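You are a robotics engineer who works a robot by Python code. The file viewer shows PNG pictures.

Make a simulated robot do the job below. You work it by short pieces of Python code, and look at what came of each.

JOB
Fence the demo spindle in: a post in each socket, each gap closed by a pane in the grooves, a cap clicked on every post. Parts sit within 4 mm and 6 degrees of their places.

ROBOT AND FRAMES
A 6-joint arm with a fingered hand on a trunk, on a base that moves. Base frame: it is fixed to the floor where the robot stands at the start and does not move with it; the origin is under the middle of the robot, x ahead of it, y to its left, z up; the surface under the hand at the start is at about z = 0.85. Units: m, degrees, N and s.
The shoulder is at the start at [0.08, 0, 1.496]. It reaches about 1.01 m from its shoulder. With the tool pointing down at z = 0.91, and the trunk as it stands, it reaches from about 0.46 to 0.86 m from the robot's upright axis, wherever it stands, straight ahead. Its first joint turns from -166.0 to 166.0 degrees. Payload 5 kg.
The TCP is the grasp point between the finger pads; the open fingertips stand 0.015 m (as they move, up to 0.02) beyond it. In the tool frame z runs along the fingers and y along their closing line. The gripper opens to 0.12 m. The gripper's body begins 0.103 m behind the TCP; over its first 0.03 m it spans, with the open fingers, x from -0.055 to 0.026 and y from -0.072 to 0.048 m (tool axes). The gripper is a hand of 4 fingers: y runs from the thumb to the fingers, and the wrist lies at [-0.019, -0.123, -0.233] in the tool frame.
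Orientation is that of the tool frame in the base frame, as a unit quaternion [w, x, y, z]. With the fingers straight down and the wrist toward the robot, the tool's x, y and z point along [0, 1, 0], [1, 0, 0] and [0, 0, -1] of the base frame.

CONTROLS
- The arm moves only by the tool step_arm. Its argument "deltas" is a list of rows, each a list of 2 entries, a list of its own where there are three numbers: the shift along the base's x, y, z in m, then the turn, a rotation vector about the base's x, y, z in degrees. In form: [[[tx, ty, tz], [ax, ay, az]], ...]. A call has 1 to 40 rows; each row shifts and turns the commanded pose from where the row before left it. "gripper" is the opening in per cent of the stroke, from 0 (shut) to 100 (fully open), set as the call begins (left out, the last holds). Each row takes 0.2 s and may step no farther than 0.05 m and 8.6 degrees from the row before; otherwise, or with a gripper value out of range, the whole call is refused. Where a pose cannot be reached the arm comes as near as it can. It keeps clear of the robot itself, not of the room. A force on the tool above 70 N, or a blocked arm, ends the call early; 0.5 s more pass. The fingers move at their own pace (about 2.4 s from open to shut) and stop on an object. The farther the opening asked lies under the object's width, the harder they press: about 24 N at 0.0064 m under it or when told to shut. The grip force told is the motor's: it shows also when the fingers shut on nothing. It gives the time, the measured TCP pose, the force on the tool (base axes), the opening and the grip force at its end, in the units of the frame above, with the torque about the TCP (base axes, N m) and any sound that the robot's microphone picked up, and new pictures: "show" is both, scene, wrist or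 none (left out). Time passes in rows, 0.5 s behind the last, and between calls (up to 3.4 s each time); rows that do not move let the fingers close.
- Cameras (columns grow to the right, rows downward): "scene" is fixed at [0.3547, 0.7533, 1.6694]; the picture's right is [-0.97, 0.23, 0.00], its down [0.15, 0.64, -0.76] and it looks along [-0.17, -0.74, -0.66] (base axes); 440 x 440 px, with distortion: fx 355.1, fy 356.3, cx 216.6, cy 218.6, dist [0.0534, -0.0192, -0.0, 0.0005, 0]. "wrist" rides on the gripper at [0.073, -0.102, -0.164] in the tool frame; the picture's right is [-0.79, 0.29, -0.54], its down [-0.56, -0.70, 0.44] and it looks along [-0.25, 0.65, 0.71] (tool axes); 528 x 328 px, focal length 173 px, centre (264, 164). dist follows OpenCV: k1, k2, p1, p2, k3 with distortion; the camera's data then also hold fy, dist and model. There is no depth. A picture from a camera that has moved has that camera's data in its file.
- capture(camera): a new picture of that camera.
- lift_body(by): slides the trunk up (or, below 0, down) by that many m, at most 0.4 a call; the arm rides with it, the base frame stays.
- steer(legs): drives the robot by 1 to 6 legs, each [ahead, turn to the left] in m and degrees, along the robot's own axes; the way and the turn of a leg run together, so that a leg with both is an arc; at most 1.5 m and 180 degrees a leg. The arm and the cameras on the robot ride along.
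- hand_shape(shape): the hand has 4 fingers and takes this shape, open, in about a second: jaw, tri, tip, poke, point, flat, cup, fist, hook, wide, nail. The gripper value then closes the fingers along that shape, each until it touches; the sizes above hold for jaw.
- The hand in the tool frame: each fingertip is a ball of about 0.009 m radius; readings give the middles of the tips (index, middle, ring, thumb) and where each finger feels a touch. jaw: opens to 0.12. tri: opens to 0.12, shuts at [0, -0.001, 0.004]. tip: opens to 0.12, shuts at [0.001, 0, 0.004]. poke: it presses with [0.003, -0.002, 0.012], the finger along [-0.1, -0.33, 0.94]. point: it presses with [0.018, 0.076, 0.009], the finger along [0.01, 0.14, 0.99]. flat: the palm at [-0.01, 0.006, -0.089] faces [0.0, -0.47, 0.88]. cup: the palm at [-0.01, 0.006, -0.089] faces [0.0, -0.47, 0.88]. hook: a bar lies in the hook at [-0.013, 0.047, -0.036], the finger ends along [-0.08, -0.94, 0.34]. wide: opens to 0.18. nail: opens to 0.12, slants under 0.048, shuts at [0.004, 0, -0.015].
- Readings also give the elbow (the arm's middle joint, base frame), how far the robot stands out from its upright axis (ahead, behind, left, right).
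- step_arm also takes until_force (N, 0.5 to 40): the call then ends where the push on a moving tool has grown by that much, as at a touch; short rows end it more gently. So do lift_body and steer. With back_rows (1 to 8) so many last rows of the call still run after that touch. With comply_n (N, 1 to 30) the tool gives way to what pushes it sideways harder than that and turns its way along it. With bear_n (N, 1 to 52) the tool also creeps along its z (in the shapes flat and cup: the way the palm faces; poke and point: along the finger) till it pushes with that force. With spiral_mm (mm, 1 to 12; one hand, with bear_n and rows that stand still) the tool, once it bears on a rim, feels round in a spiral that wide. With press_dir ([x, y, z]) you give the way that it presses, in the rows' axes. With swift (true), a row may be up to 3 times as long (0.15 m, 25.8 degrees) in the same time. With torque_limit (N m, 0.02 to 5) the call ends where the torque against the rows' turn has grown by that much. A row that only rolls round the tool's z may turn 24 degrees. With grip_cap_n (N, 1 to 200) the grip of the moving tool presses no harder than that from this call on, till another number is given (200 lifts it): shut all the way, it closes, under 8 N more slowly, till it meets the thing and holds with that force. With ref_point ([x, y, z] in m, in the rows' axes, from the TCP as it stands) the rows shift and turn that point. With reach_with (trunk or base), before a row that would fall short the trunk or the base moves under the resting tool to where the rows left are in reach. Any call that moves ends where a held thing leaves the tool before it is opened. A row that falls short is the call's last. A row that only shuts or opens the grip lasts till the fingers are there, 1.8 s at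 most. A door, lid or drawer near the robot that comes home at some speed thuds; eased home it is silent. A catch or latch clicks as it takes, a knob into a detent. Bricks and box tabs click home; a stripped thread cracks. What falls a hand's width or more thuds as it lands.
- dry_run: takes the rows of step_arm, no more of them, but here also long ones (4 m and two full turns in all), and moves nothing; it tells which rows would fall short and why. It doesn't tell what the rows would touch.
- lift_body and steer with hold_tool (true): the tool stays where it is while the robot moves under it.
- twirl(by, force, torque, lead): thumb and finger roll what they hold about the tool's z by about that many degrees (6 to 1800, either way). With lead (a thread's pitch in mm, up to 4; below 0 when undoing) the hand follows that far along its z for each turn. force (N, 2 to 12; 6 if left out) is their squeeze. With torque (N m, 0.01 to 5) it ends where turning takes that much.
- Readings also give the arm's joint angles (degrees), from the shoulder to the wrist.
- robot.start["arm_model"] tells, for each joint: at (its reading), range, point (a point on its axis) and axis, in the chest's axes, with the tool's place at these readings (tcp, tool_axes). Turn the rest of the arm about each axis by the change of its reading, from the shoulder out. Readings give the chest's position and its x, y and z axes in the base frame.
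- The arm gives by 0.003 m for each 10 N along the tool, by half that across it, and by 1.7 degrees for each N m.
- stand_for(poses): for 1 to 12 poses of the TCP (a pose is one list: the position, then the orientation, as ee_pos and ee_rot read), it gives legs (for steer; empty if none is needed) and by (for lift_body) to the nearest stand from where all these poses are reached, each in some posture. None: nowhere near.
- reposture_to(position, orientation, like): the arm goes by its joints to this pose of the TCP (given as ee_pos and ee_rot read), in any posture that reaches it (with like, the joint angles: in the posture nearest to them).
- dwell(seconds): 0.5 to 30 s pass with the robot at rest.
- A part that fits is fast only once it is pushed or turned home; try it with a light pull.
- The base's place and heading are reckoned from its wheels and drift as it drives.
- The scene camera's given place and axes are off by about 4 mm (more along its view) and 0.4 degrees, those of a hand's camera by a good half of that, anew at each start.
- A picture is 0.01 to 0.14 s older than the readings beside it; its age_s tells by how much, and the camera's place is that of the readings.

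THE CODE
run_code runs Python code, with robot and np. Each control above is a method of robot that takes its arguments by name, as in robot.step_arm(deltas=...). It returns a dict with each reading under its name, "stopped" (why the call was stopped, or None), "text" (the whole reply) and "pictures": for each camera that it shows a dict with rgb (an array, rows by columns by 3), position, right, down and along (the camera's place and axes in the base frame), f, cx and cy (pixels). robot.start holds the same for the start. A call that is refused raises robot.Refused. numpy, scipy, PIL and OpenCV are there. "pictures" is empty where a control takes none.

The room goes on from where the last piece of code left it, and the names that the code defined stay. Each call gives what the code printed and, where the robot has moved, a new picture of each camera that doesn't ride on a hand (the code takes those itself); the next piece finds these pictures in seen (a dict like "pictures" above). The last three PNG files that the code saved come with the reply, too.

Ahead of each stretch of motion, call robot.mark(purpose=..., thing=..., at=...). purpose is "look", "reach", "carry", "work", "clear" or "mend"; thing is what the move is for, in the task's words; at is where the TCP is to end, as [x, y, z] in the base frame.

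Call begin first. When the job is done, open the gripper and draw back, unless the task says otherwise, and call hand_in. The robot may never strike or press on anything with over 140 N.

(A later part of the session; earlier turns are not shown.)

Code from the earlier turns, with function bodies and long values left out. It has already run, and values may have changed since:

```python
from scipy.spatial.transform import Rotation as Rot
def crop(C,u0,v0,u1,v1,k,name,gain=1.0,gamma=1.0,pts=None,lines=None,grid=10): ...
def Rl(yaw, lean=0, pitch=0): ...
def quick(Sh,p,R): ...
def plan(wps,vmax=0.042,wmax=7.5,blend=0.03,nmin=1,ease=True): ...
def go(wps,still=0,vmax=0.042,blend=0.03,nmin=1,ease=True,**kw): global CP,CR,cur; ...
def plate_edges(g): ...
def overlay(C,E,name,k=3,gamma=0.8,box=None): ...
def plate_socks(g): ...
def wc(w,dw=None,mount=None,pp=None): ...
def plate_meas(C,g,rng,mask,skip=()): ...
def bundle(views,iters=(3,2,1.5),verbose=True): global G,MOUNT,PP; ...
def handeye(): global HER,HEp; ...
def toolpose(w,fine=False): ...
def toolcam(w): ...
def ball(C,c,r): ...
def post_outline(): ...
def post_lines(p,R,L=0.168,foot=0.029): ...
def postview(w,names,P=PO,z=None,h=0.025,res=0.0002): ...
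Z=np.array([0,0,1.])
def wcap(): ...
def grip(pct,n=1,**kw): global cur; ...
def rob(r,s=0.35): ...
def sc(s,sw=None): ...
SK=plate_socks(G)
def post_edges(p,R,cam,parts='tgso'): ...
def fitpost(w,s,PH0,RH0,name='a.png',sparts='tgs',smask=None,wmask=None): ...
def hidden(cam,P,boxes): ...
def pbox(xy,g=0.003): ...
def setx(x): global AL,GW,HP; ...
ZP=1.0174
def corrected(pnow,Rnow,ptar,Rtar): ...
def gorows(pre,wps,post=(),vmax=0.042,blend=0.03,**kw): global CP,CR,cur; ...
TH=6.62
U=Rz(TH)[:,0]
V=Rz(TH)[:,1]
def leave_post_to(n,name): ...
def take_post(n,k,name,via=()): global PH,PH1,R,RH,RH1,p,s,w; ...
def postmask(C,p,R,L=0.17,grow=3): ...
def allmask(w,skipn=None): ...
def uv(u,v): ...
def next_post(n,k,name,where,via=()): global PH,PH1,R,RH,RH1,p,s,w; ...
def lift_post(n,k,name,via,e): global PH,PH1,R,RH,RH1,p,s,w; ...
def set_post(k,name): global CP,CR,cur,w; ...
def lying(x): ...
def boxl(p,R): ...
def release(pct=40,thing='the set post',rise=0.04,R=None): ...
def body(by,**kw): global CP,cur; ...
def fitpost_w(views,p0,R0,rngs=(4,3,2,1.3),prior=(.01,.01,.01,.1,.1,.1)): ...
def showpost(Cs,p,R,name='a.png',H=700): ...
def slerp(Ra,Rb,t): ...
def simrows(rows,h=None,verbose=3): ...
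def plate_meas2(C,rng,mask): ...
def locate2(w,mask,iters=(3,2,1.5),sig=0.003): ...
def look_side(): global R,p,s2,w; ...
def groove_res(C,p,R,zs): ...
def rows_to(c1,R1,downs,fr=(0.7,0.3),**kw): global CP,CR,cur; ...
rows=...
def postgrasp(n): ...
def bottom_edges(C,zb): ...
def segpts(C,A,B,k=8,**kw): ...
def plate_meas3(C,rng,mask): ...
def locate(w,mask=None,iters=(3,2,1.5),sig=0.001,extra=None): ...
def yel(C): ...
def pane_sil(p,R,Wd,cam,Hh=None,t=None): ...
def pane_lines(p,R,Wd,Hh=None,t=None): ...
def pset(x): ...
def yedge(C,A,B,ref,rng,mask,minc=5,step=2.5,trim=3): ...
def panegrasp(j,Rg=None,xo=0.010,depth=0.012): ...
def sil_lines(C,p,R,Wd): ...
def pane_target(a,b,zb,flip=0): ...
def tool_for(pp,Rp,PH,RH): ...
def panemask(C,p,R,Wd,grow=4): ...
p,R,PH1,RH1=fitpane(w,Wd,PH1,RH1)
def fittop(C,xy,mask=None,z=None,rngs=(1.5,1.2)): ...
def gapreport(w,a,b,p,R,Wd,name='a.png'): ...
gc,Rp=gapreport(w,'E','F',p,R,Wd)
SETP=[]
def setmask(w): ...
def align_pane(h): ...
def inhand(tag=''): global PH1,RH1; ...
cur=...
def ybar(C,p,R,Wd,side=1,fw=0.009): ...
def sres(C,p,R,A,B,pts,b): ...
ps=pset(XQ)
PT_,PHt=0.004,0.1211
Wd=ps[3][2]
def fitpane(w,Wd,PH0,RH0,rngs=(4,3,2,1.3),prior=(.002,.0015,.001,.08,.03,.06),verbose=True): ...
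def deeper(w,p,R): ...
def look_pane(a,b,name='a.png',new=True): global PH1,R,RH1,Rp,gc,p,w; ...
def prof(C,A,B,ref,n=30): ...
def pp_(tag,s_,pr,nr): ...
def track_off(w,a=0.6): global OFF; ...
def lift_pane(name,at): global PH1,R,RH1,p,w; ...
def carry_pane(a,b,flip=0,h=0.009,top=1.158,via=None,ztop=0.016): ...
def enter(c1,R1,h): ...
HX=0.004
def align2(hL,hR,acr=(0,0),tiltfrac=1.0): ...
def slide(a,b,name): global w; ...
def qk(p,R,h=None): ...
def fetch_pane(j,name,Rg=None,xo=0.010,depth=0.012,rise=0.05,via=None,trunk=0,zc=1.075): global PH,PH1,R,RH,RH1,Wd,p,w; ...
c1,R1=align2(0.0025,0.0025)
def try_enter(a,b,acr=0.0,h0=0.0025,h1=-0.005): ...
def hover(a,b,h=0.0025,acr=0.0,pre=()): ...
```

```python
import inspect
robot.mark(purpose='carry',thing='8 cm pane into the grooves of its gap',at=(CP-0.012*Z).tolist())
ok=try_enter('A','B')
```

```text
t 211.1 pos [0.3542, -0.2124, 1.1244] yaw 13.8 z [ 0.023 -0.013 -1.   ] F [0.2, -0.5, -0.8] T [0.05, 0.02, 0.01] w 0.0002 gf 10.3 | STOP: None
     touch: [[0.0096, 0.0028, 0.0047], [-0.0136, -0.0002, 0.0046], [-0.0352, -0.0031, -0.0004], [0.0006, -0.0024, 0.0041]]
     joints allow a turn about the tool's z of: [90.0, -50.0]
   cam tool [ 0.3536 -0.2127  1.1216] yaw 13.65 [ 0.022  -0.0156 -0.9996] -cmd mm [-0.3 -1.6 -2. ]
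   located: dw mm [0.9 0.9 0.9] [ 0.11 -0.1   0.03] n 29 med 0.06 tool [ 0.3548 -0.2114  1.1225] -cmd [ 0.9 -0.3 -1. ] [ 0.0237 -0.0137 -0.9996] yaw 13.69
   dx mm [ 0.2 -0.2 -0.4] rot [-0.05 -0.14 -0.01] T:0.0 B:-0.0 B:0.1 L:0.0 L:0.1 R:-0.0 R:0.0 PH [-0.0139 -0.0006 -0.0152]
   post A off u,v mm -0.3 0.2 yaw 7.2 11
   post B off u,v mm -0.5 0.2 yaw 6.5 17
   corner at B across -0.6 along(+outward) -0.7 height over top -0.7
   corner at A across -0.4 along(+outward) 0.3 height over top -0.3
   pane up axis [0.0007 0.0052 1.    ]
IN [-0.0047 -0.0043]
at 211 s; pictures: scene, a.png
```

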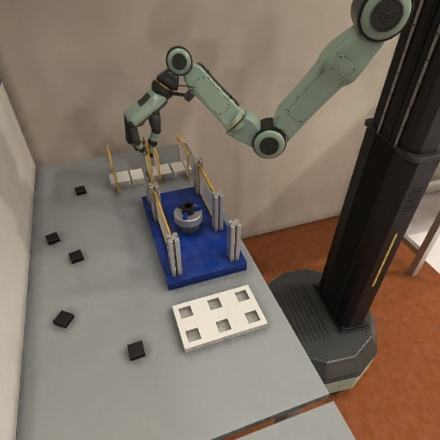

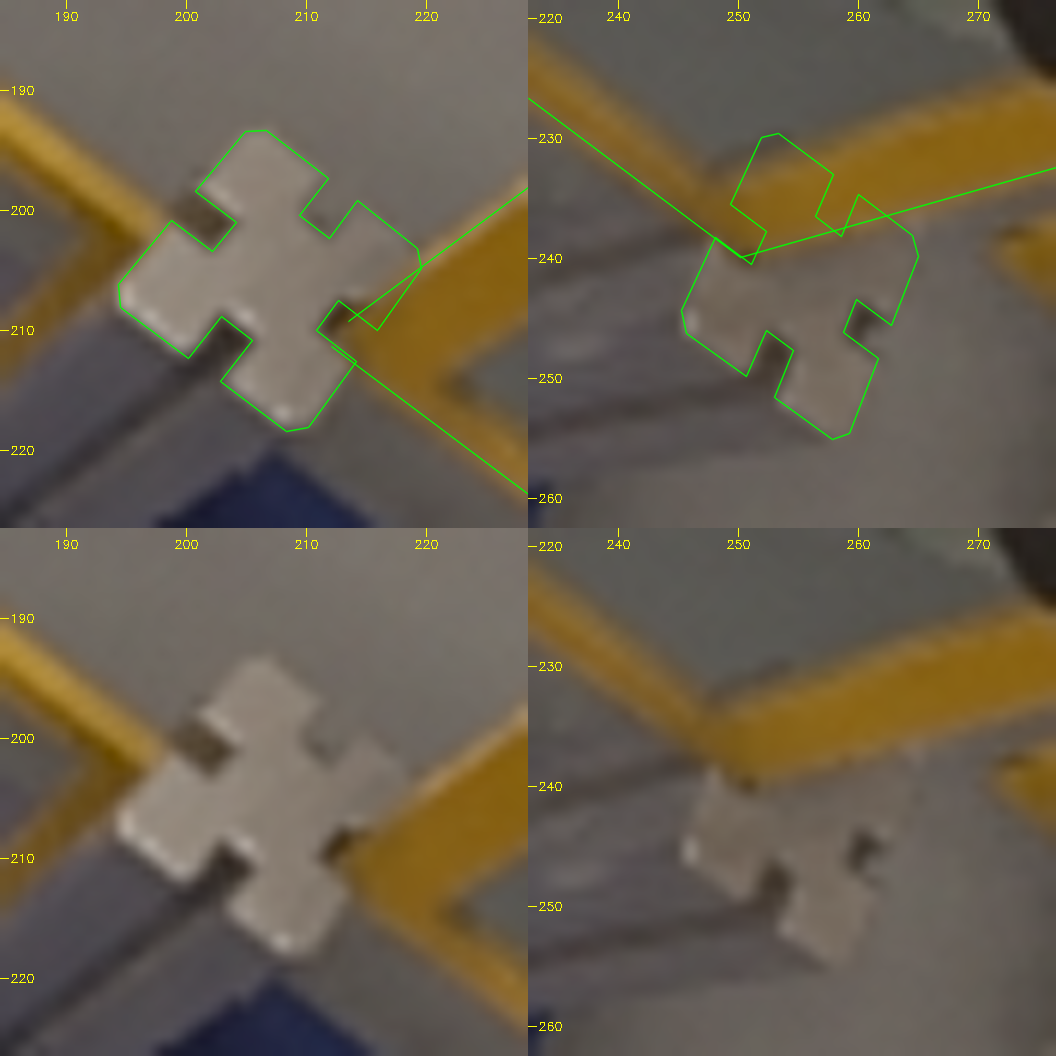

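```python
bot=p-R[:,2]*PHt; d=bot[2]-0.8801-HX
c1,R1=corrected(p,R,np.r_[gc,p[2]],Rp); print(d,c1-CP)
robot.mark(purpose='work',thing='slide the 8 cm pane down its grooves',at=(c1-d*Z).tolist())
r=go([(c1-0.025*Z,R1),(c1-(d-0.045)*Z,R1)],vmax=0.013,blend=0.005)
w=wcap(); locate(w,allmask(w)|setmask(w)|panemask(wc(w),np.r_[gc,1.05],Rp,Wd)); pt,Rt_=toolpose(w,True)
for t in cur['fingertips']:
    q=pt+Rt_@np.array(t); print('tip rel gap (across,along) mm',((q[:2]-gc)@np.c_[U[:2],V[:2]]*1e3).round(1),'z',q[2].round(4))
C=wc(w,w['dw']); crop(C,120,90,390,310,4,'b.png',gamma=0.8,grid=20)
CF=(c1-d*Z,R1)
```

```text
0.1327629188442242 [0.0004 0.     0.0001]
t 213.1 pos [0.3549, -0.211, 1.0357] yaw 13.8 z [ 0.029 -0.008 -1.   ] F [-0.1, -0.5, -0.3] T [0.03, -0.02, 0.04] w 0.0002 gf 9.9 | STOP: None
     touch: [[0.0076, 0.0019, 0.0043], [-0.0125, -0.0013, 0.0041], [-0.0337, -0.0037, 0.0003], [-0.0006, -0.0029, 0.003]]
     joints allow a turn about the tool's z of: [110.0, -70.0]
     err mm [ 0.6  0.1 -0.1] J [19.4, 21.2, 0.0, 101.5, 18.9, -88.6, -27.4]
   cam tool [ 0.3561 -0.2121  1.0362] yaw 13.78 [ 0.0288 -0.0091 -0.9995] -cmd mm [ 1.8 -1.   0.4]
   located: dw mm [-0.1  0.7 -1.1] [ 0.04  0.02 -0.  ] n 23 med 0.08 tool [ 0.356  -0.2113  1.0351] -cmd [ 1.7 -0.2 -0.7] [ 0.0284 -0.0084 -0.9996] yaw 13.78
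tip rel gap (across,along) mm [ 9.1 21.7] z 1.0304
tip rel gap (across,along) mm [8.7 0.7] z 1.0308
tip rel gap (across,along) mm [  7.4 -19.9] z 1.0358
tip rel gap (across,along) mm [-9.6 12.6] z 1.0319
at 213 s; pictures: scene, b.png
```

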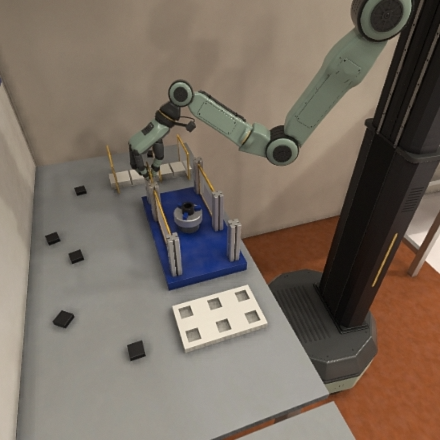

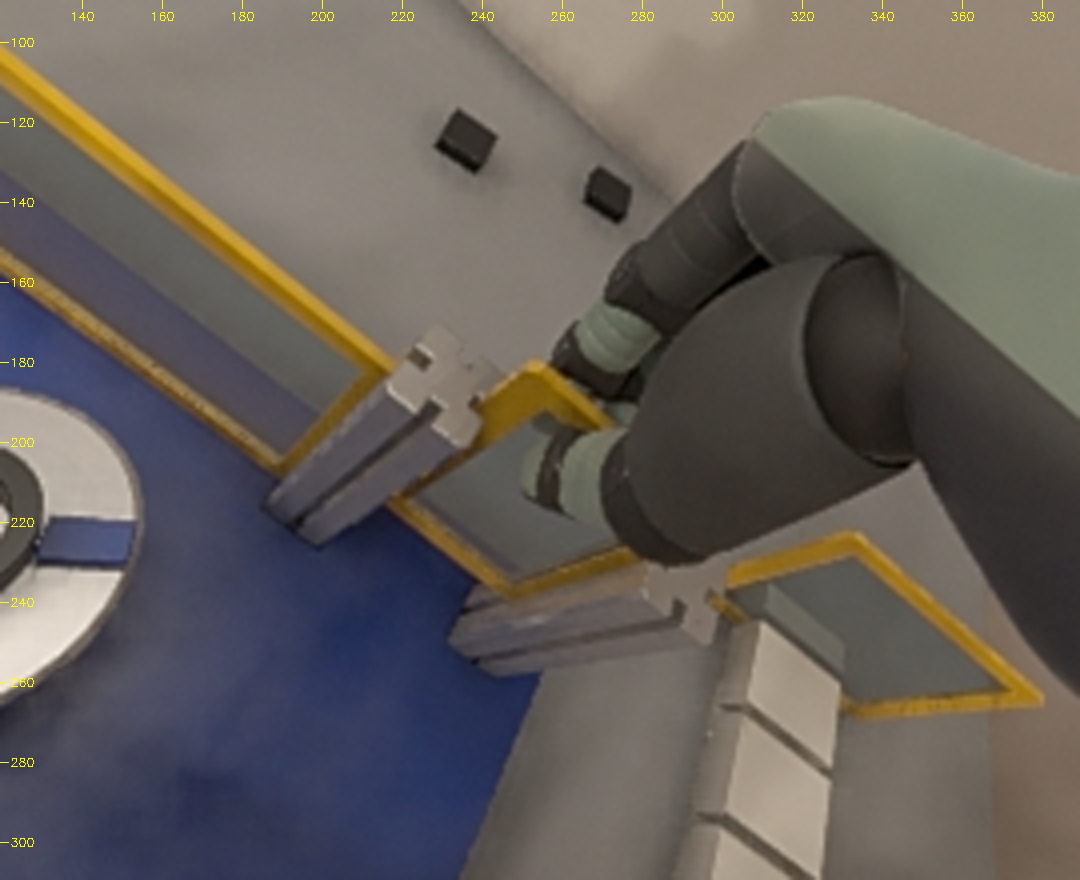

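```python
r=gorows([],[(CF[0]+0.012*Z,CF[1])],post=[-0.005*Z,-0.004*Z,-0.003*Z,-0.002*Z,-0.001*Z,0*Z,0*Z],vmax=0.009,blend=0.005)
w=wcap(); locate(w,allmask(w)|setmask(w)|panemask(wc(w),np.r_[gc,1.004],Rp,Wd)); pt,Rt_=toolpose(w,True); tp_=pt+Rt_@PH1; print('pane top by hand pose',tp_)
C=wc(w,w['dw']); Ls=sil_lines(C,np.r_[gc,0.8801+HX+PHt],Rp,Wd)
crop(C,120,90,390,310,4,'b.png',gamma=0.8,grid=20,lines=Ls)
```

```text
t 215.7 pos [0.3539, -0.2126, 0.9902] yaw 13.7 z [ 0.034 -0.009 -0.999] F [0.0, -1.2, 4.6] T [0.03, 0.01, -0.02] w 0.0002 gf 10.3 | STOP: None
     mean force: [0.11, -0.76, 4.6]
     touch: [[0.0093, 0.0019, 0.0046], [-0.0144, -0.0015, 0.0042], [-0.0344, -0.0028, 0.0002], [-0.0012, -0.0034, 0.0041]]
     joints allow a turn about the tool's z of: [130.0, -120.0]
     err mm [-0.4 -1.5  2.4] J [19.3, 18.6, 0.0, 97.0, 19.0, -81.7, -29.6]
   cam tool [ 0.3553 -0.2108  0.9897] yaw 13.74 [ 0.0321 -0.0093 -0.9994] -cmd mm [1.  0.3 1.8]
   located: dw mm [ 0.  -0.1 -0.2] [-0.01 -0.   -0.01] n 22 med 0.05 tool [ 0.3553 -0.2109  0.9895] -cmd [1.  0.1 1.7] [ 0.0322 -0.0096 -0.9994] yaw 13.73
pane top by hand pose [ 0.3575 -0.2245  1.0049]
at 216 s; pictures: scene, b.png
```

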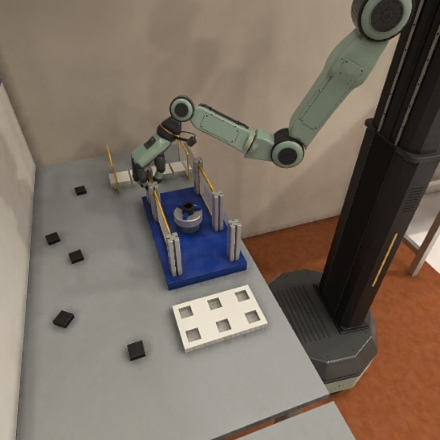

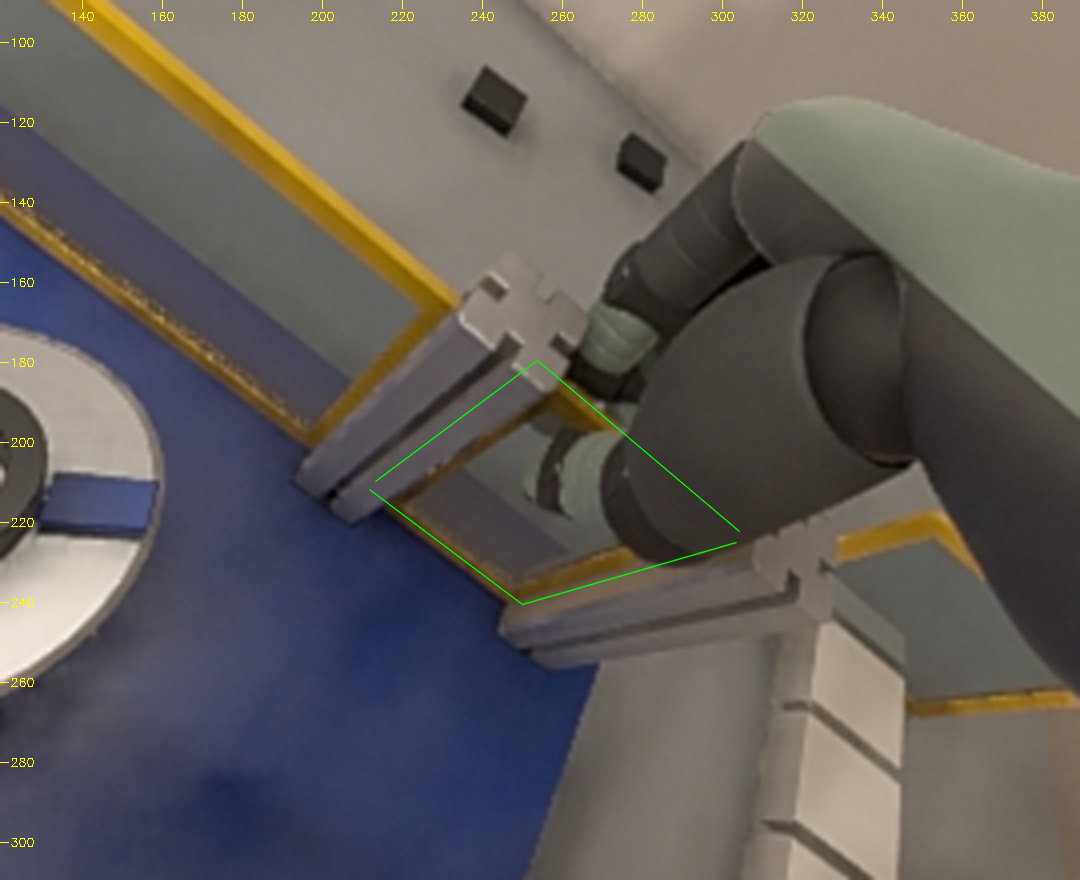

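```python
SETP.append(('A','B')); print(release(pct=22,thing='the set pane'))
for j in ps: print(j,ps[j][0],ps[j][2],np.degrees(np.arctan2(ps[j][1][1,0],ps[j][1][0,0])))
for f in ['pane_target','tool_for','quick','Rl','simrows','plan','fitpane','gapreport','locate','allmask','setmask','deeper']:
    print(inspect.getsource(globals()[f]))
print(cur['text'])
```

```text
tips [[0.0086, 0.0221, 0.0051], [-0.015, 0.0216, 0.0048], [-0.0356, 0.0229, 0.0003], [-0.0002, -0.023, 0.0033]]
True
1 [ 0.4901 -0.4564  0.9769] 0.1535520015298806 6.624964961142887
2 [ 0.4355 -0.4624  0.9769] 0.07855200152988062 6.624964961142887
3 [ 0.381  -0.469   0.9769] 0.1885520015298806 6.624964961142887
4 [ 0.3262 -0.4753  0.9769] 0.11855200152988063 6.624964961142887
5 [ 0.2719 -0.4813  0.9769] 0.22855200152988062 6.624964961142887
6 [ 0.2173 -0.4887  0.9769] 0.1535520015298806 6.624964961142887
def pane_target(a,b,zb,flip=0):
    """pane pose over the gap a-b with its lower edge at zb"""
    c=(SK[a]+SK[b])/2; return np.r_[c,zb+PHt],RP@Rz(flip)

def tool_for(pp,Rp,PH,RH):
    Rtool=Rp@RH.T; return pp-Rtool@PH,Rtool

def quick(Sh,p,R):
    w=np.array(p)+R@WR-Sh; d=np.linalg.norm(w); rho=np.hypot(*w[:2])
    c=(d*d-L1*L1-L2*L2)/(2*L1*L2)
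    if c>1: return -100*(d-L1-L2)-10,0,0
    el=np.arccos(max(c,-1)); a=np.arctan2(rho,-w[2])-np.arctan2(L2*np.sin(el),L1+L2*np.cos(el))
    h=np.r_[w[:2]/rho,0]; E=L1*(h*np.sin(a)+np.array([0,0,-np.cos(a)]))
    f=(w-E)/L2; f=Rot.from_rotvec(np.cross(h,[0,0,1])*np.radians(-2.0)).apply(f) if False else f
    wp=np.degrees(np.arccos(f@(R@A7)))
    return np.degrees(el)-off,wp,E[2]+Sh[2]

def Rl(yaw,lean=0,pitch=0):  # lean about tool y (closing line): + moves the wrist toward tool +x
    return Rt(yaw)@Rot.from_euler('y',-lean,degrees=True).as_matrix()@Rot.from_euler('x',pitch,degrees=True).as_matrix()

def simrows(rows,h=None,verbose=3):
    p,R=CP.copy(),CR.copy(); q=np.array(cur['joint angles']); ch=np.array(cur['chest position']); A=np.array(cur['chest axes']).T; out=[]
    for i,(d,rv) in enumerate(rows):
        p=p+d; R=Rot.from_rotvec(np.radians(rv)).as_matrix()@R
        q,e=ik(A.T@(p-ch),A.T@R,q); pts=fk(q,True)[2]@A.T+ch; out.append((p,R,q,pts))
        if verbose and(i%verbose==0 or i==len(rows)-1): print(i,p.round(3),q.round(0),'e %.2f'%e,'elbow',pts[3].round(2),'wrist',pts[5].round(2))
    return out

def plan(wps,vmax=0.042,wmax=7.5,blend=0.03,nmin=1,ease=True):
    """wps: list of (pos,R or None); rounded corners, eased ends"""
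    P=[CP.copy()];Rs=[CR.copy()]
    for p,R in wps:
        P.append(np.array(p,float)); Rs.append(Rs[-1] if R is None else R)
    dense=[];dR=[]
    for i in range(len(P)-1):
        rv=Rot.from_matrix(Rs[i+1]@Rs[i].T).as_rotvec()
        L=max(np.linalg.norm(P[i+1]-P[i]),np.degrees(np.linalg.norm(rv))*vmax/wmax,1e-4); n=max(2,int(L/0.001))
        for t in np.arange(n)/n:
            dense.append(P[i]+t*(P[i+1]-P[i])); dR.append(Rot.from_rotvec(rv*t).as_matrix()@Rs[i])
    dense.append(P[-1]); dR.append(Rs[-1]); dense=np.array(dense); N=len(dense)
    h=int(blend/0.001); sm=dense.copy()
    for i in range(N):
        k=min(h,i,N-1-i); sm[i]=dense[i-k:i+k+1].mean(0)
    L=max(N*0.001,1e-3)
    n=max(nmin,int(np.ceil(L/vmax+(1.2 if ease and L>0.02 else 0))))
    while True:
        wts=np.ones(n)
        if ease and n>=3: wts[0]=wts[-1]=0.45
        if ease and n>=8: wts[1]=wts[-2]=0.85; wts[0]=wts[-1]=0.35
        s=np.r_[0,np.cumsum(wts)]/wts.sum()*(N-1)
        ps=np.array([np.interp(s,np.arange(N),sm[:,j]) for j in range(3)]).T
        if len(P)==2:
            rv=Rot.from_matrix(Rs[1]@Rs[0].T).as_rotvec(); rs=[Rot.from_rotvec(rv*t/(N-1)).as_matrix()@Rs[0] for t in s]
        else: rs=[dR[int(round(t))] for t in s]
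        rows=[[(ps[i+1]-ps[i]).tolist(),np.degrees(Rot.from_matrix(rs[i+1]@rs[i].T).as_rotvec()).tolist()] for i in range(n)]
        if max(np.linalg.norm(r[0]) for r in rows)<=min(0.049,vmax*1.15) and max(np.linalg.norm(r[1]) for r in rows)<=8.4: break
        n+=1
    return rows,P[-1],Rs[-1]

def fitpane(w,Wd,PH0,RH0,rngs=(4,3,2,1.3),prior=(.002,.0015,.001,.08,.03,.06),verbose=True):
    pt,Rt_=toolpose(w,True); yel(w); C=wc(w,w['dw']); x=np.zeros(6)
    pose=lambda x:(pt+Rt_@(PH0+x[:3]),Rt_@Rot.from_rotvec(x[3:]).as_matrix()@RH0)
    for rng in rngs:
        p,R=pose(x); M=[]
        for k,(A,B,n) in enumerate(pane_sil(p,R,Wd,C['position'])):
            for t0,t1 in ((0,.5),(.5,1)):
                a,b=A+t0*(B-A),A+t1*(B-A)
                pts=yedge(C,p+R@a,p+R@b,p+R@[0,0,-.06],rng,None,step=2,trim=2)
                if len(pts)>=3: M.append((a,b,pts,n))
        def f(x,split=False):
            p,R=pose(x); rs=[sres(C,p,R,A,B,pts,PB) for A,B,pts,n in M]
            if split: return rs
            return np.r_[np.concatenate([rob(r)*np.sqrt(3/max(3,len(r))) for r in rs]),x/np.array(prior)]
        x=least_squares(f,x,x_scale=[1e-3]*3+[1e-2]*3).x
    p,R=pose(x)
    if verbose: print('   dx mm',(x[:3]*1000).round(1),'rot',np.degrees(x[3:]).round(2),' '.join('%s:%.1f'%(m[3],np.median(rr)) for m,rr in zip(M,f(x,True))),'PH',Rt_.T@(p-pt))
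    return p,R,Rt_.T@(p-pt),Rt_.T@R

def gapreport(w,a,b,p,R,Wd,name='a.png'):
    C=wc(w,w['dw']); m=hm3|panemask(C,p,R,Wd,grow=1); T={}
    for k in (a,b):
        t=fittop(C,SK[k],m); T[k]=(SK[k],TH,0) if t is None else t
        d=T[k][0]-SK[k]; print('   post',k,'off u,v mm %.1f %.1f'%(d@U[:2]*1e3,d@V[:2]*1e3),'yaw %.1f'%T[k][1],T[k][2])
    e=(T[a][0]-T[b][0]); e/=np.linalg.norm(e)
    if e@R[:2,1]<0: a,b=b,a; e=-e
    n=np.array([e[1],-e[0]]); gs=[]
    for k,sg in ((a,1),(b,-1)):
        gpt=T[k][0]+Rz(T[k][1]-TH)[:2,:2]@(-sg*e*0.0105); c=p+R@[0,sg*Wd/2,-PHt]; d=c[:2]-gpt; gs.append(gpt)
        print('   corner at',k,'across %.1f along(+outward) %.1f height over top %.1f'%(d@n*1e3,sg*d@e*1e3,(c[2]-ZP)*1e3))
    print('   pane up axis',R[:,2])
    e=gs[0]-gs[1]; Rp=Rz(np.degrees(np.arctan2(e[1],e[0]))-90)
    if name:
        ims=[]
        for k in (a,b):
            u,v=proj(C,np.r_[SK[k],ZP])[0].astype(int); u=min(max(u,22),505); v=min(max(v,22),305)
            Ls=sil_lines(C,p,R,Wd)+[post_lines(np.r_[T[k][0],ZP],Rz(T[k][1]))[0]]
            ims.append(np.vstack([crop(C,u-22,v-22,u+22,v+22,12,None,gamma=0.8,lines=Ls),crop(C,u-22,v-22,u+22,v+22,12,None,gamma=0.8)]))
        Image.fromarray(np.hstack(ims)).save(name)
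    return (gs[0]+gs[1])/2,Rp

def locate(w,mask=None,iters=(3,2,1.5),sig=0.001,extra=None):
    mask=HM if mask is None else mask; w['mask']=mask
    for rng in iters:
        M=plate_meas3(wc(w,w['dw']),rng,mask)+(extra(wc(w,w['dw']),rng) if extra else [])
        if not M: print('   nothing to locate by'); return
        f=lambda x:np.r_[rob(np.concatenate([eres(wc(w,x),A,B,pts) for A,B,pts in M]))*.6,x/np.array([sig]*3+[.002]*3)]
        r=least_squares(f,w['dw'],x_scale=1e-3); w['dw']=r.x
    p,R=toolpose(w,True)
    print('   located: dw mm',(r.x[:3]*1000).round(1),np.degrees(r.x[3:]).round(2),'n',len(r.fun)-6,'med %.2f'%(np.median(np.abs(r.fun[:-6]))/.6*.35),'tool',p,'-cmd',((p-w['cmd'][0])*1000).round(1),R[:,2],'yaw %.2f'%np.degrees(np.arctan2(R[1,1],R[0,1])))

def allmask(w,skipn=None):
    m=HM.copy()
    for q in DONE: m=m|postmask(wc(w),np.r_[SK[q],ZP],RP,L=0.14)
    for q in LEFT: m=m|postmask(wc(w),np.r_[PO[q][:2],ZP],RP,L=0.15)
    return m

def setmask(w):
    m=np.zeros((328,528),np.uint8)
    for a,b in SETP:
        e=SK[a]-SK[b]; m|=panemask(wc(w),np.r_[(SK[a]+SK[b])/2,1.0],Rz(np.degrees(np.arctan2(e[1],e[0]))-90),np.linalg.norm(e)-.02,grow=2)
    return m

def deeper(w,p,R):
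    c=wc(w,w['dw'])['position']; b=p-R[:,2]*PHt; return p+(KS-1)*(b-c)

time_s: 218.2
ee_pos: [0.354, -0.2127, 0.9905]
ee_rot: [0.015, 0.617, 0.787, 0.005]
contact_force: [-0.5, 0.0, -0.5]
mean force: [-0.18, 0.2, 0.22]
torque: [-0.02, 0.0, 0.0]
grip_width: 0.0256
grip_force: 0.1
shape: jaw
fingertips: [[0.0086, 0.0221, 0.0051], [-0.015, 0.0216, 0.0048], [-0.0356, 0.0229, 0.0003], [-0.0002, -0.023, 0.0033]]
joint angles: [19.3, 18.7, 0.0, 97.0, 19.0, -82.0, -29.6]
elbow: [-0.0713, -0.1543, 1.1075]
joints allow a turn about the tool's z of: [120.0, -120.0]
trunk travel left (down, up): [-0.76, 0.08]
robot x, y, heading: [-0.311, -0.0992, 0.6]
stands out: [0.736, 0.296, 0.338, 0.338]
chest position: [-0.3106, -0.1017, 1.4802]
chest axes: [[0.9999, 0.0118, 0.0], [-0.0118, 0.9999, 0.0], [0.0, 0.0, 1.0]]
at 218 s; pictures: scene
```

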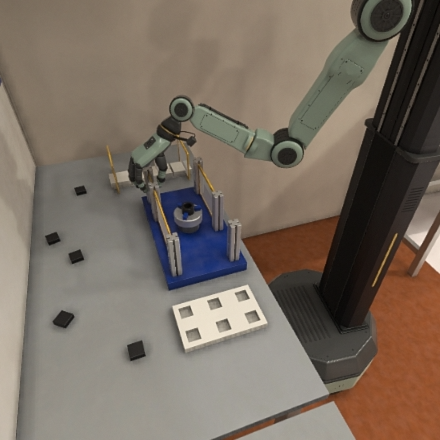

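```python
Sh=np.array([-0.231,-0.102,1.48])
for lean in (10,15,20,25):
    Rg=Rl(TH,lean); g=ps[1][0]+0.006*V-0.024*Z
    Rg2=Rl(TH+90,lean); c=np.r_[(SK['C']+SK['D'])/2,0]-0.006*U
    print(lean,'pick',np.round(quick(Sh,g,Rg),1),'lifted1.55',np.round(quick(Sh+.07*Z,g+0.07*Z,Rg),1),np.round(quick(Sh+.07*Z,g+0.17*Z,Rg),1),'| place',[np.round(quick(Sh+.07*Z,c+z*Z,Rg2)[:2],1).tolist() for z in (1.14,1.125,0.98)])
print(PHt, HX)
```

```text
10 pick [23.5 39.6  1.3] lifted1.55 [23.5 39.6  1.4] [48.3 59.4  1.3] | place [[111.1, 110.1], [110.0, 108.3], [94.2, 90.3]]
15 pick [33.8 40.8  1.3] lifted1.55 [33.8 40.8  1.3] [53.2 58.5  1.3] | place [[114.7, 107.0], [113.5, 105.1], [97.6, 86.7]]
20 pick [39.8 40.2  1.2] lifted1.55 [39.8 40.2  1.3] [57.2 57.1  1.3] | place [[117.9, 103.5], [116.7, 101.6], [100.4, 82.8]]
25 pick [44.  38.7  1.2] lifted1.55 [44.  38.7  1.3] [60.4 55.3  1.3] | place [[120.8, 99.6], [119.5, 97.6], [102.7, 78.5]]
0.1211 0.004
at 218 s; pictures: none, as the robot has not moved
```

```python
ok=fetch_pane(1,'15 cm pane at the far end of the rack',Rg=Rl(TH,18),xo=0.006,depth=0.023,rise=0.055); print(ok)
```

```text
t 219.3 pos [0.3548, -0.2114, 1.0428] yaw 13.8 z [ 0.031 -0.009 -0.999] F [0.6, 0.8, -0.6] T [0.01, 0.01, 0.03] w 0.0254 gf 0.0 | STOP: None
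     joints allow a turn about the tool's z of: [110.0, -70.0]
     err mm [ 0.5 -0.3 -0. ] J [19.4, 21.5, 0.0, 102.3, 18.8, -89.5, -27.0]
t 222.6 pos [0.4885, -0.4515, 0.9544] yaw 6.3 z [ 0.03  -0.307 -0.951] F [-0.2, -0.9, 0.0] T [-0.03, 0.01, 0.02] w 0.0254 gf 0.1 | STOP: None
     joints allow a turn about the tool's z of: [70.0, -10.0]
     err mm [ 0.3 -0.2 -0.1] J [28.4, 49.0, 0.0, 37.2, 10.5, -46.9, -44.7]
   cam tool [ 0.4895 -0.4524  0.9525] yaw 6.54 [ 0.0316 -0.3075 -0.951 ] -cmd mm [ 1.3 -1.1 -2. ]
   nothing to locate by
pane in tool [-0.0114  0.     -0.0219]
   dx mm [-0.6  1.3 -0.5] rot [ 0.93 -0.9   0.82] T:0.1 L:-0.0 L:0.0 R:0.0 PH [-0.012   0.0014 -0.0224]
t 224.4 pos [0.4884, -0.4513, 0.9543] yaw 6.4 z [ 0.03  -0.307 -0.951] F [0.0, 0.3, 0.3] T [0.0, 0.03, 0.08] w 0.0001 gf 9.6 | STOP: None
     mean force: [0.06, 0.19, 0.03]
     touch: [[0.0073, -0.0024, 0.0055], [-0.0141, -0.0013, 0.0045], [-0.0363, -0.0017, 0.0016], [-0.0002, -0.0061, 0.0038]]
     joints allow a turn about the tool's z of: [70.0, -10.0]
     tips [[0.0068, 0.0052, 0.0049], [-0.0148, 0.0064, 0.0041], [-0.0358, 0.0049, 0.0011], [-0.0001, -0.0134, 0.0029]]
True
at 224 s; pictures: scene, a.png
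```

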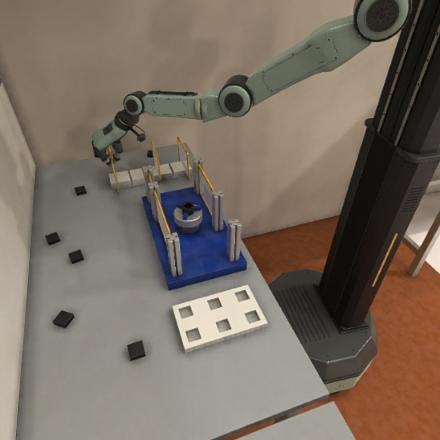

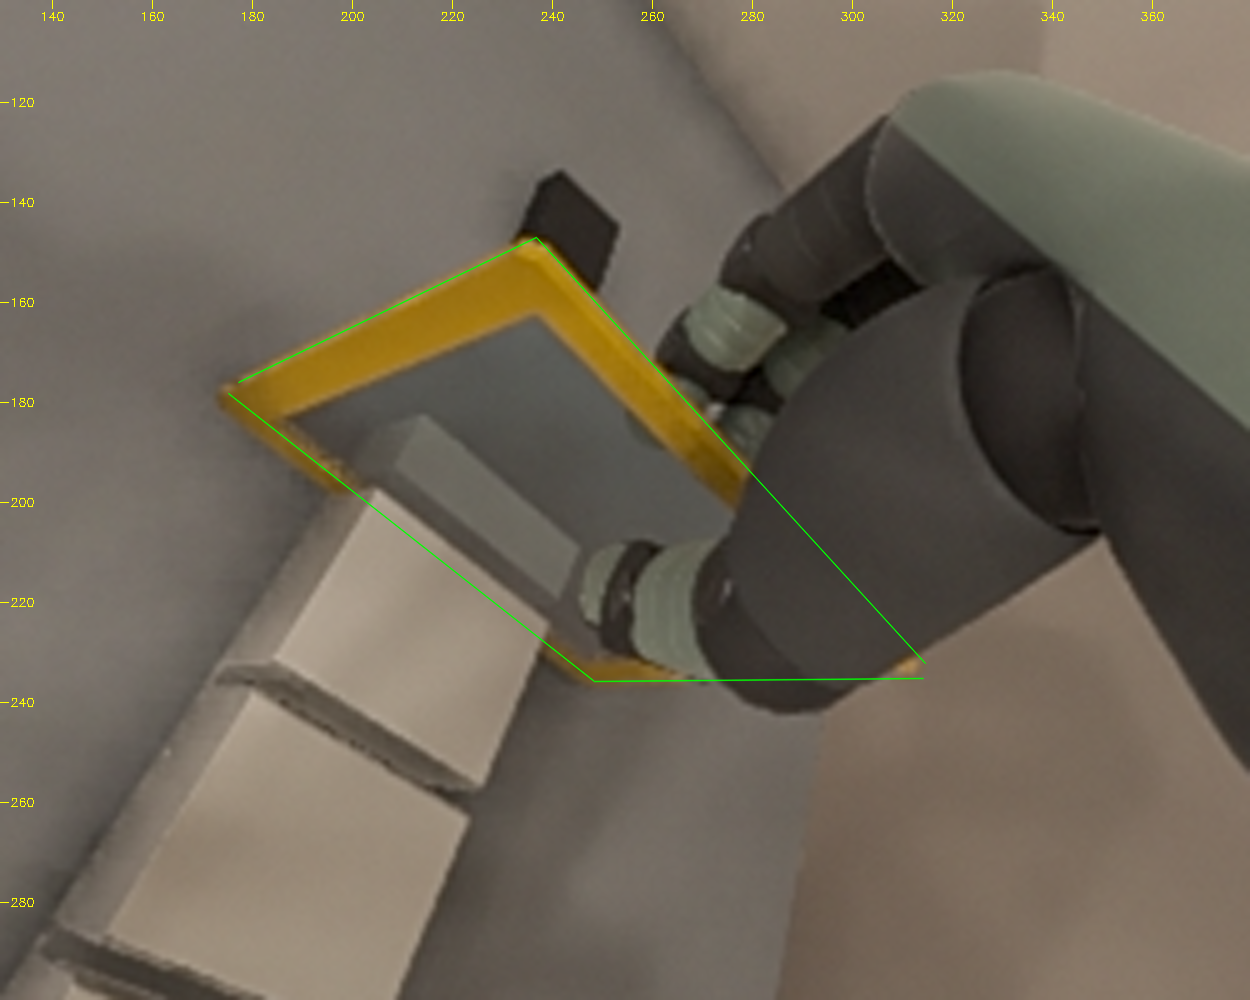

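```python
pp,Rp_=pane_target('C','D',ZP+0.011,90); tp_,Rtp=tool_for(pp,Rp_,PH1,RH1)
robot.mark(purpose='carry',thing='15 cm pane to the left end gap',at=tp_.tolist())
r=body(0.07)
w=wcap(); print(cur['fingertips']); locate(w,allmask(w)|setmask(w)); p,R,PH1,RH1=fitpane(w,Wd,PH1,RH1,rngs=(8,6,4,3,2,1.3),prior=(.002,.003,.001,.08,.05,.08))
pt,Rt_=toolpose(w,True); print('pane axes world',R)
C=wc(w,w['dw']); crop(C,130,100,380,300,5,'b.png',gamma=0.8,grid=20,lines=sil_lines(C,p,R,Wd))
```

```text
t 225.8 pos [0.4885, -0.4524, 1.0215] yaw 6.4 z [ 0.03  -0.305 -0.952] F [-0.5, 0.0, -0.7] T [0.01, 0.0, 0.0] w 0.0001 gf 10.1 | STOP: None
     touch: [[0.0083, -0.0011, 0.0047], [-0.0141, -0.0029, 0.0043], [-0.0364, -0.0041, 0.0005], [0.0001, -0.0057, 0.0038]]
     err mm [ 0.3 -1.1 -3. ] J [28.5, 49.2, 0.0, 36.8, 10.5, -46.7, -44.8] chest [-0.3101, -0.1027, 1.5487]
   cam tool [ 0.4911 -0.4522  1.0231] yaw 6.62 [ 0.0313 -0.3069 -0.9512] -cmd mm [ 2.8 -0.9 -1.4]
[[0.0072, 0.0047, 0.0051], [-0.0149, 0.0047, 0.004], [-0.0357, 0.0038, -0.0001], [-0.0001, -0.0134, 0.0029]]
   located: dw mm [1.1 0.8 0.2] [ 0.06 -0.07 -0.02] n 19 med 0.21 tool [ 0.4922 -0.4513  1.0233] -cmd [ 4.  -0.  -1.2] [ 0.0323 -0.306  -0.9515] yaw 6.60
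   dx mm [ 0.8 -3.4  1. ] rot [ 1.06 -0.87  3.05] T:-0.2 T:0.0 B:0.1 B:-0.0 L:-0.1 L:0.1 R:-0.1 R:-0.0 PH [-0.0112 -0.0021 -0.0215]
pane axes world [[ 0.9991 -0.0419  0.0048]
 [ 0.0417  0.9987  0.03  ]
 [-0.0061 -0.0298  0.9995]]
at 226 s; pictures: scene, b.png
```

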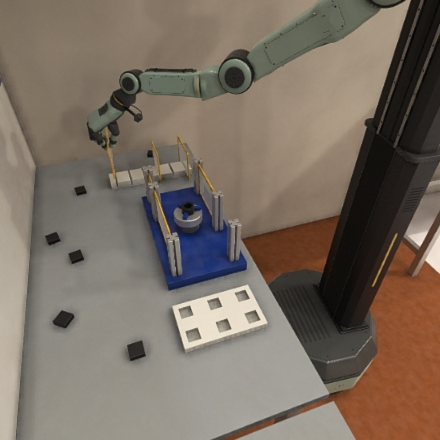

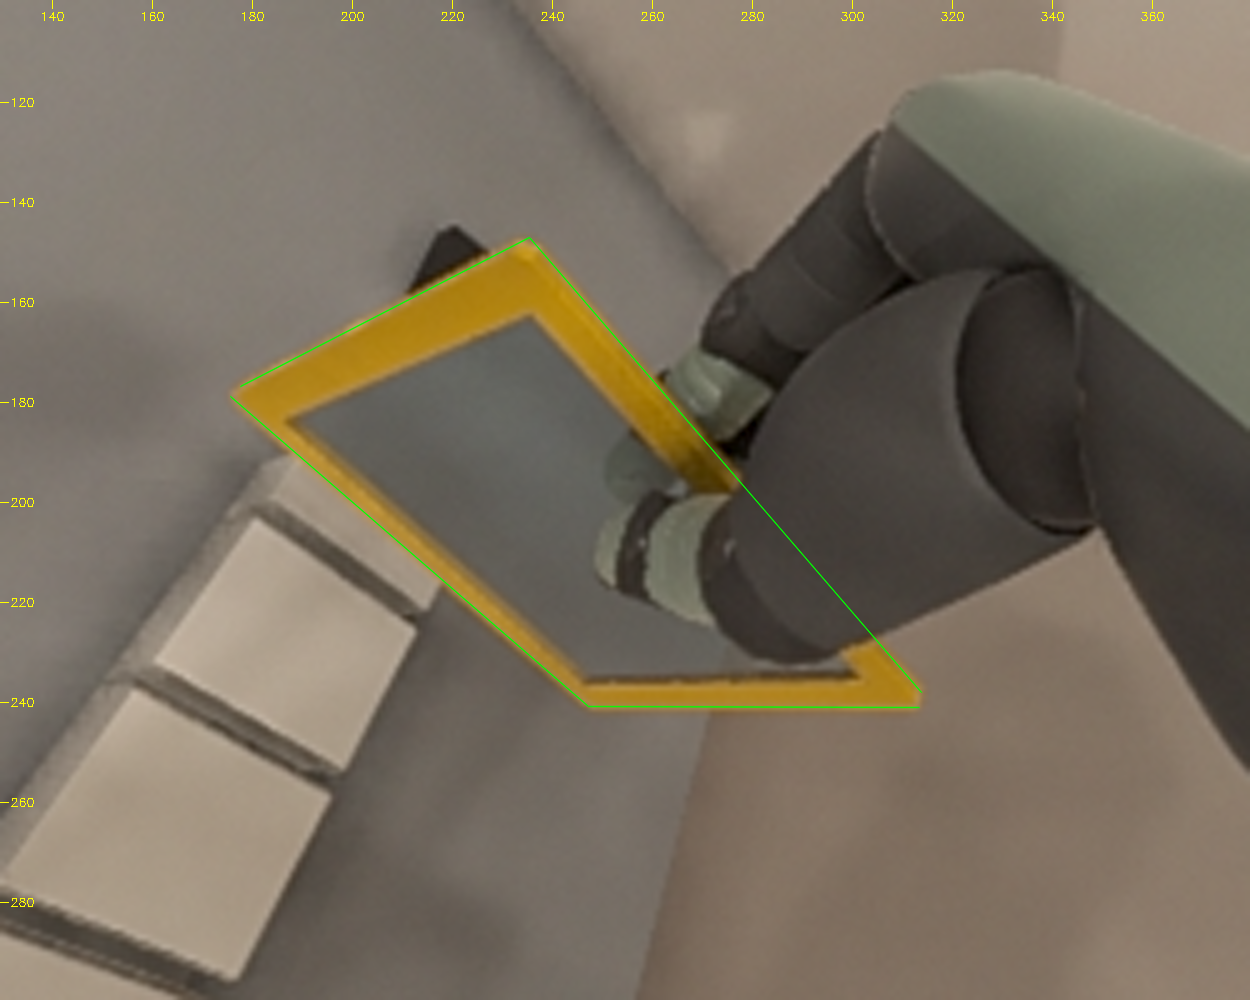

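```python
Sh=np.array([-0.231,-0.102,1.549])
ok=carry_pane('C','D',flip=90,h=0.011,top=1.146,ztop=0.012); print(ok)
```

```text
[0.2314 0.0641 1.1258]
J6 min -112.8 elbow max 112.8
least clearance mm 11.0
t 229.7 pos [0.2332, 0.0623, 1.1264] yaw 100.7 z [ 0.279  0.056 -0.959] F [-0.7, 0.0, -1.7] T [0.02, 0.03, -0.01] w 0.0001 gf 9.9 | STOP: None
     touch: [[0.0081, -0.0017, 0.0049], [-0.0126, -0.0014, 0.0035], [-0.0345, -0.0027, 0.0001], [-0.0001, -0.0052, 0.0036]]
     joints allow a turn about the tool's z of: [170.0, 0.0]
     err mm [ 1.8 -1.1  0. ] J [-3.6, 16.5, 0.0, 112.6, 42.0, -111.2, -79.8]
   cam tool [0.233  0.0619 1.1251] yaw 100.62 [ 0.2782  0.0525 -0.9591] -cmd mm [ 1.6 -1.5 -1.3]
   located: dw mm [ 1.4 -0.8 -0.4] [-0.08 -0.12  0.03] n 65 med 0.08 tool [0.2346 0.0609 1.1247] -cmd [ 3.2 -2.5 -1.7] [ 0.2801  0.0512 -0.9586] yaw 100.65
   dx mm [ 0.1  1.2 -0.3] rot [ 1.81  0.99 -0.97] T:-0.0 T:0.0 B:-0.1 B:0.0 L:0.0 L:-0.0 R:0.0 R:-0.1 PH [-0.0111 -0.0009 -0.0218]
   post C off u,v mm -0.7 0.7 yaw 6.9 5
   post D off u,v mm -0.3 1.1 yaw 6.8 20
   corner at D across -8.8 along(+outward) -1.9 height over top 11.1
   corner at C across -7.7 along(+outward) 1.8 height over top 9.7
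   pane up axis [0.0039 0.043  0.9991]
True
at 230 s; pictures: scene, a.png
```

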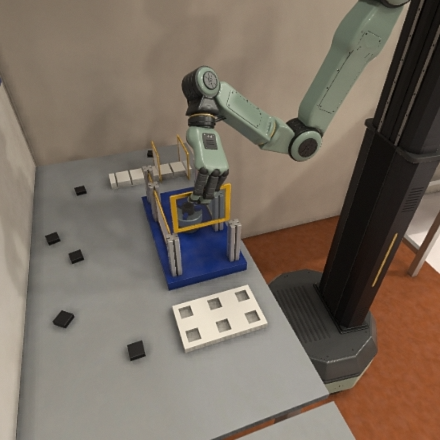

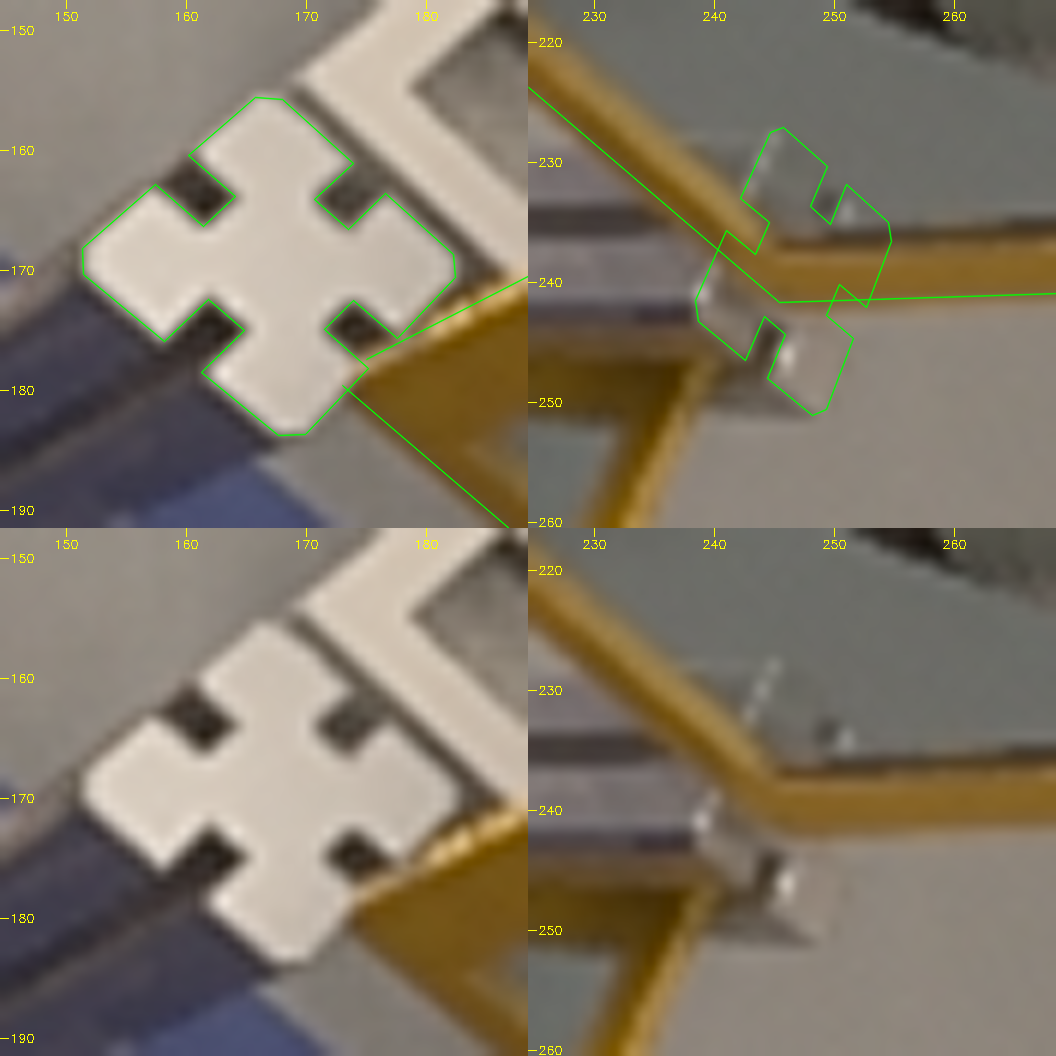

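```python
am=robot.start['arm_model']
print([ (j['range']) for j in (am['joints'] if 'joints' in am else am)] if True else None)
c1,R1=align2(0.0025,0.0025); print((c1-CP)*1e3,np.degrees(Rot.from_matrix(R1@CR.T).as_rotvec()))
rows,_,_=plan([(c1,R1),(c1-0.14*Z,R1)],blend=0.002,vmax=0.02); o=simrows(rows,verbose=1); print(robot.dry_run(deltas=rows)['text'])
```

```text
Traceback (most recent call last):
  File "code103", line 2, in <module>
    print([ (j['range']) for j in (am['joints'] if 'joints' in am else am)] if True else None)
             ~^^^^^^^^^
TypeError: string indices must be integers, not 'str'
at 230 s; pictures: none, as the robot has not moved
```

```python
print(am['range'] if 'range' in am else am.keys())
c1,R1=align2(0.0025,0.0025); print((c1-CP)*1e3,np.degrees(Rot.from_matrix(R1@CR.T).as_rotvec()))
rows,_,_=plan([(c1,R1),(c1-0.14*Z,R1)],blend=0.002,vmax=0.02); o=simrows(rows,verbose=1); print(robot.dry_run(deltas=rows)['text'])
```

```text
[[-164.0, 164.0], [-66.0, 124.0], [0.0, 0.0], [2.0, 147.0], [-164.0, 164.0], [-115.0, 115.0], [-172.0, 172.0]]
[-3.1595  3.8281 -3.6395] [ 2.4656 -0.2293 -0.397 ]
0 [0.228 0.067 1.122] [  -3.   15.    0.  113.   44. -109.  -80.] e 0.00 elbow [-0.09 -0.09  1.17] wrist [ 0.2  -0.07  1.34]
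1 [0.228 0.067 1.105] [  -3.   14.    0.  111.   44. -107.  -82.] e 0.00 elbow [-0.1  -0.09  1.16] wrist [ 0.2  -0.07  1.33]
2 [0.228 0.067 1.085] [  -3.   13.    0.  109.   43. -105.  -84.] e 0.00 elbow [-0.1  -0.09  1.16] wrist [ 0.2  -0.07  1.31]
3 [0.228 0.067 1.066] [  -3.   12.    0.  107.   43. -103.  -86.] e 0.00 elbow [-0.11 -0.09  1.16] wrist [ 0.2  -0.07  1.29]
4 [0.228 0.067 1.046] [  -3.   11.    0.  105.   42. -100.  -89.] e 0.00 elbow [-0.12 -0.09  1.16] wrist [ 0.2  -0.07  1.27]
5 [0.228 0.067 1.026] [ -3.  10.   0. 103.  42. -98. -91.] e 0.00 elbow [-0.12 -0.09  1.15] wrist [ 0.2  -0.07  1.25]
6 [0.228 0.067 1.006] [ -3.   9.   0. 100.  42. -96. -93.] e 0.00 elbow [-0.13 -0.09  1.15] wrist [ 0.2  -0.07  1.23]
7 [0.228 0.067 0.99 ] [ -3.   9.   0.  98.  41. -94. -95.] e 0.00 elbow [-0.13 -0.09  1.15] wrist [ 0.2  -0.07  1.21]
8 [0.228 0.067 0.983] [ -3.   8.   0.  97.  41. -93. -95.] e 0.00 elbow [-0.13 -0.09  1.15] wrist [ 0.2  -0.07  1.21]
every row is in reach
fingertips at the last pose, as now bent (base frame): [[0.223, 0.071, 0.974], [0.243, 0.075, 0.983], [0.263, 0.076, 0.992], [0.232, 0.054, 0.978]]
at 230 s; pictures: scene
```

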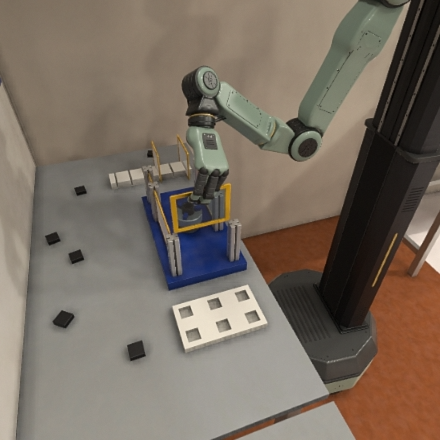

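```python
hover('C','D')
```

```text
corr mm [-3.2  3.8 -3.6] [ 2.47 -0.23 -0.4 ]
t 230.6 pos [0.2291, 0.0661, 1.1226] yaw 100.2 z [ 0.28   0.094 -0.955] F [0.4, -0.3, -1.0] T [-0.01, 0.05, 0.0] w 0.0001 gf 10.1 | STOP: None
     touch: [[0.0077, -0.0013, 0.0042], [-0.0135, -0.0018, 0.0042], [-0.0353, -0.0029, -0.0002], [0.0004, -0.0055, 0.0041]]
     joints allow a turn about the tool's z of: [170.0, -10.0]
   cam tool [0.2304 0.0675 1.1221] yaw 100.29 [ 0.2784  0.0972 -0.9555] -cmd mm [ 2.2  0.2 -0.6]
   located: dw mm [ 1.3 -1.6 -0.7] [-0.16 -0.1  -0.05] n 66 med 0.09 tool [0.2321 0.0654 1.1212] -cmd [ 3.9 -1.8 -1.5] [ 0.2802  0.0943 -0.9553] yaw 100.24
   dx mm [0.1 0.3 0.2] rot [ 0.26  0.06 -0.1 ] T:-0.0 T:-0.0 B:0.0 B:0.0 L:-0.0 L:0.1 R:-0.1 R:0.0 PH [-0.0111 -0.0006 -0.0216]
   post C off u,v mm -0.5 0.6 yaw 6.8 9
   post D off u,v mm -0.2 1.1 yaw 6.6 18
   corner at D across 0.8 along(+outward) -0.2 height over top 7.0
   corner at C across 0.8 along(+outward) 0.0 height over top 6.2
   pane up axis [0.0047 0.0007 1.    ]
at 231 s; pictures: scene, a.png
```

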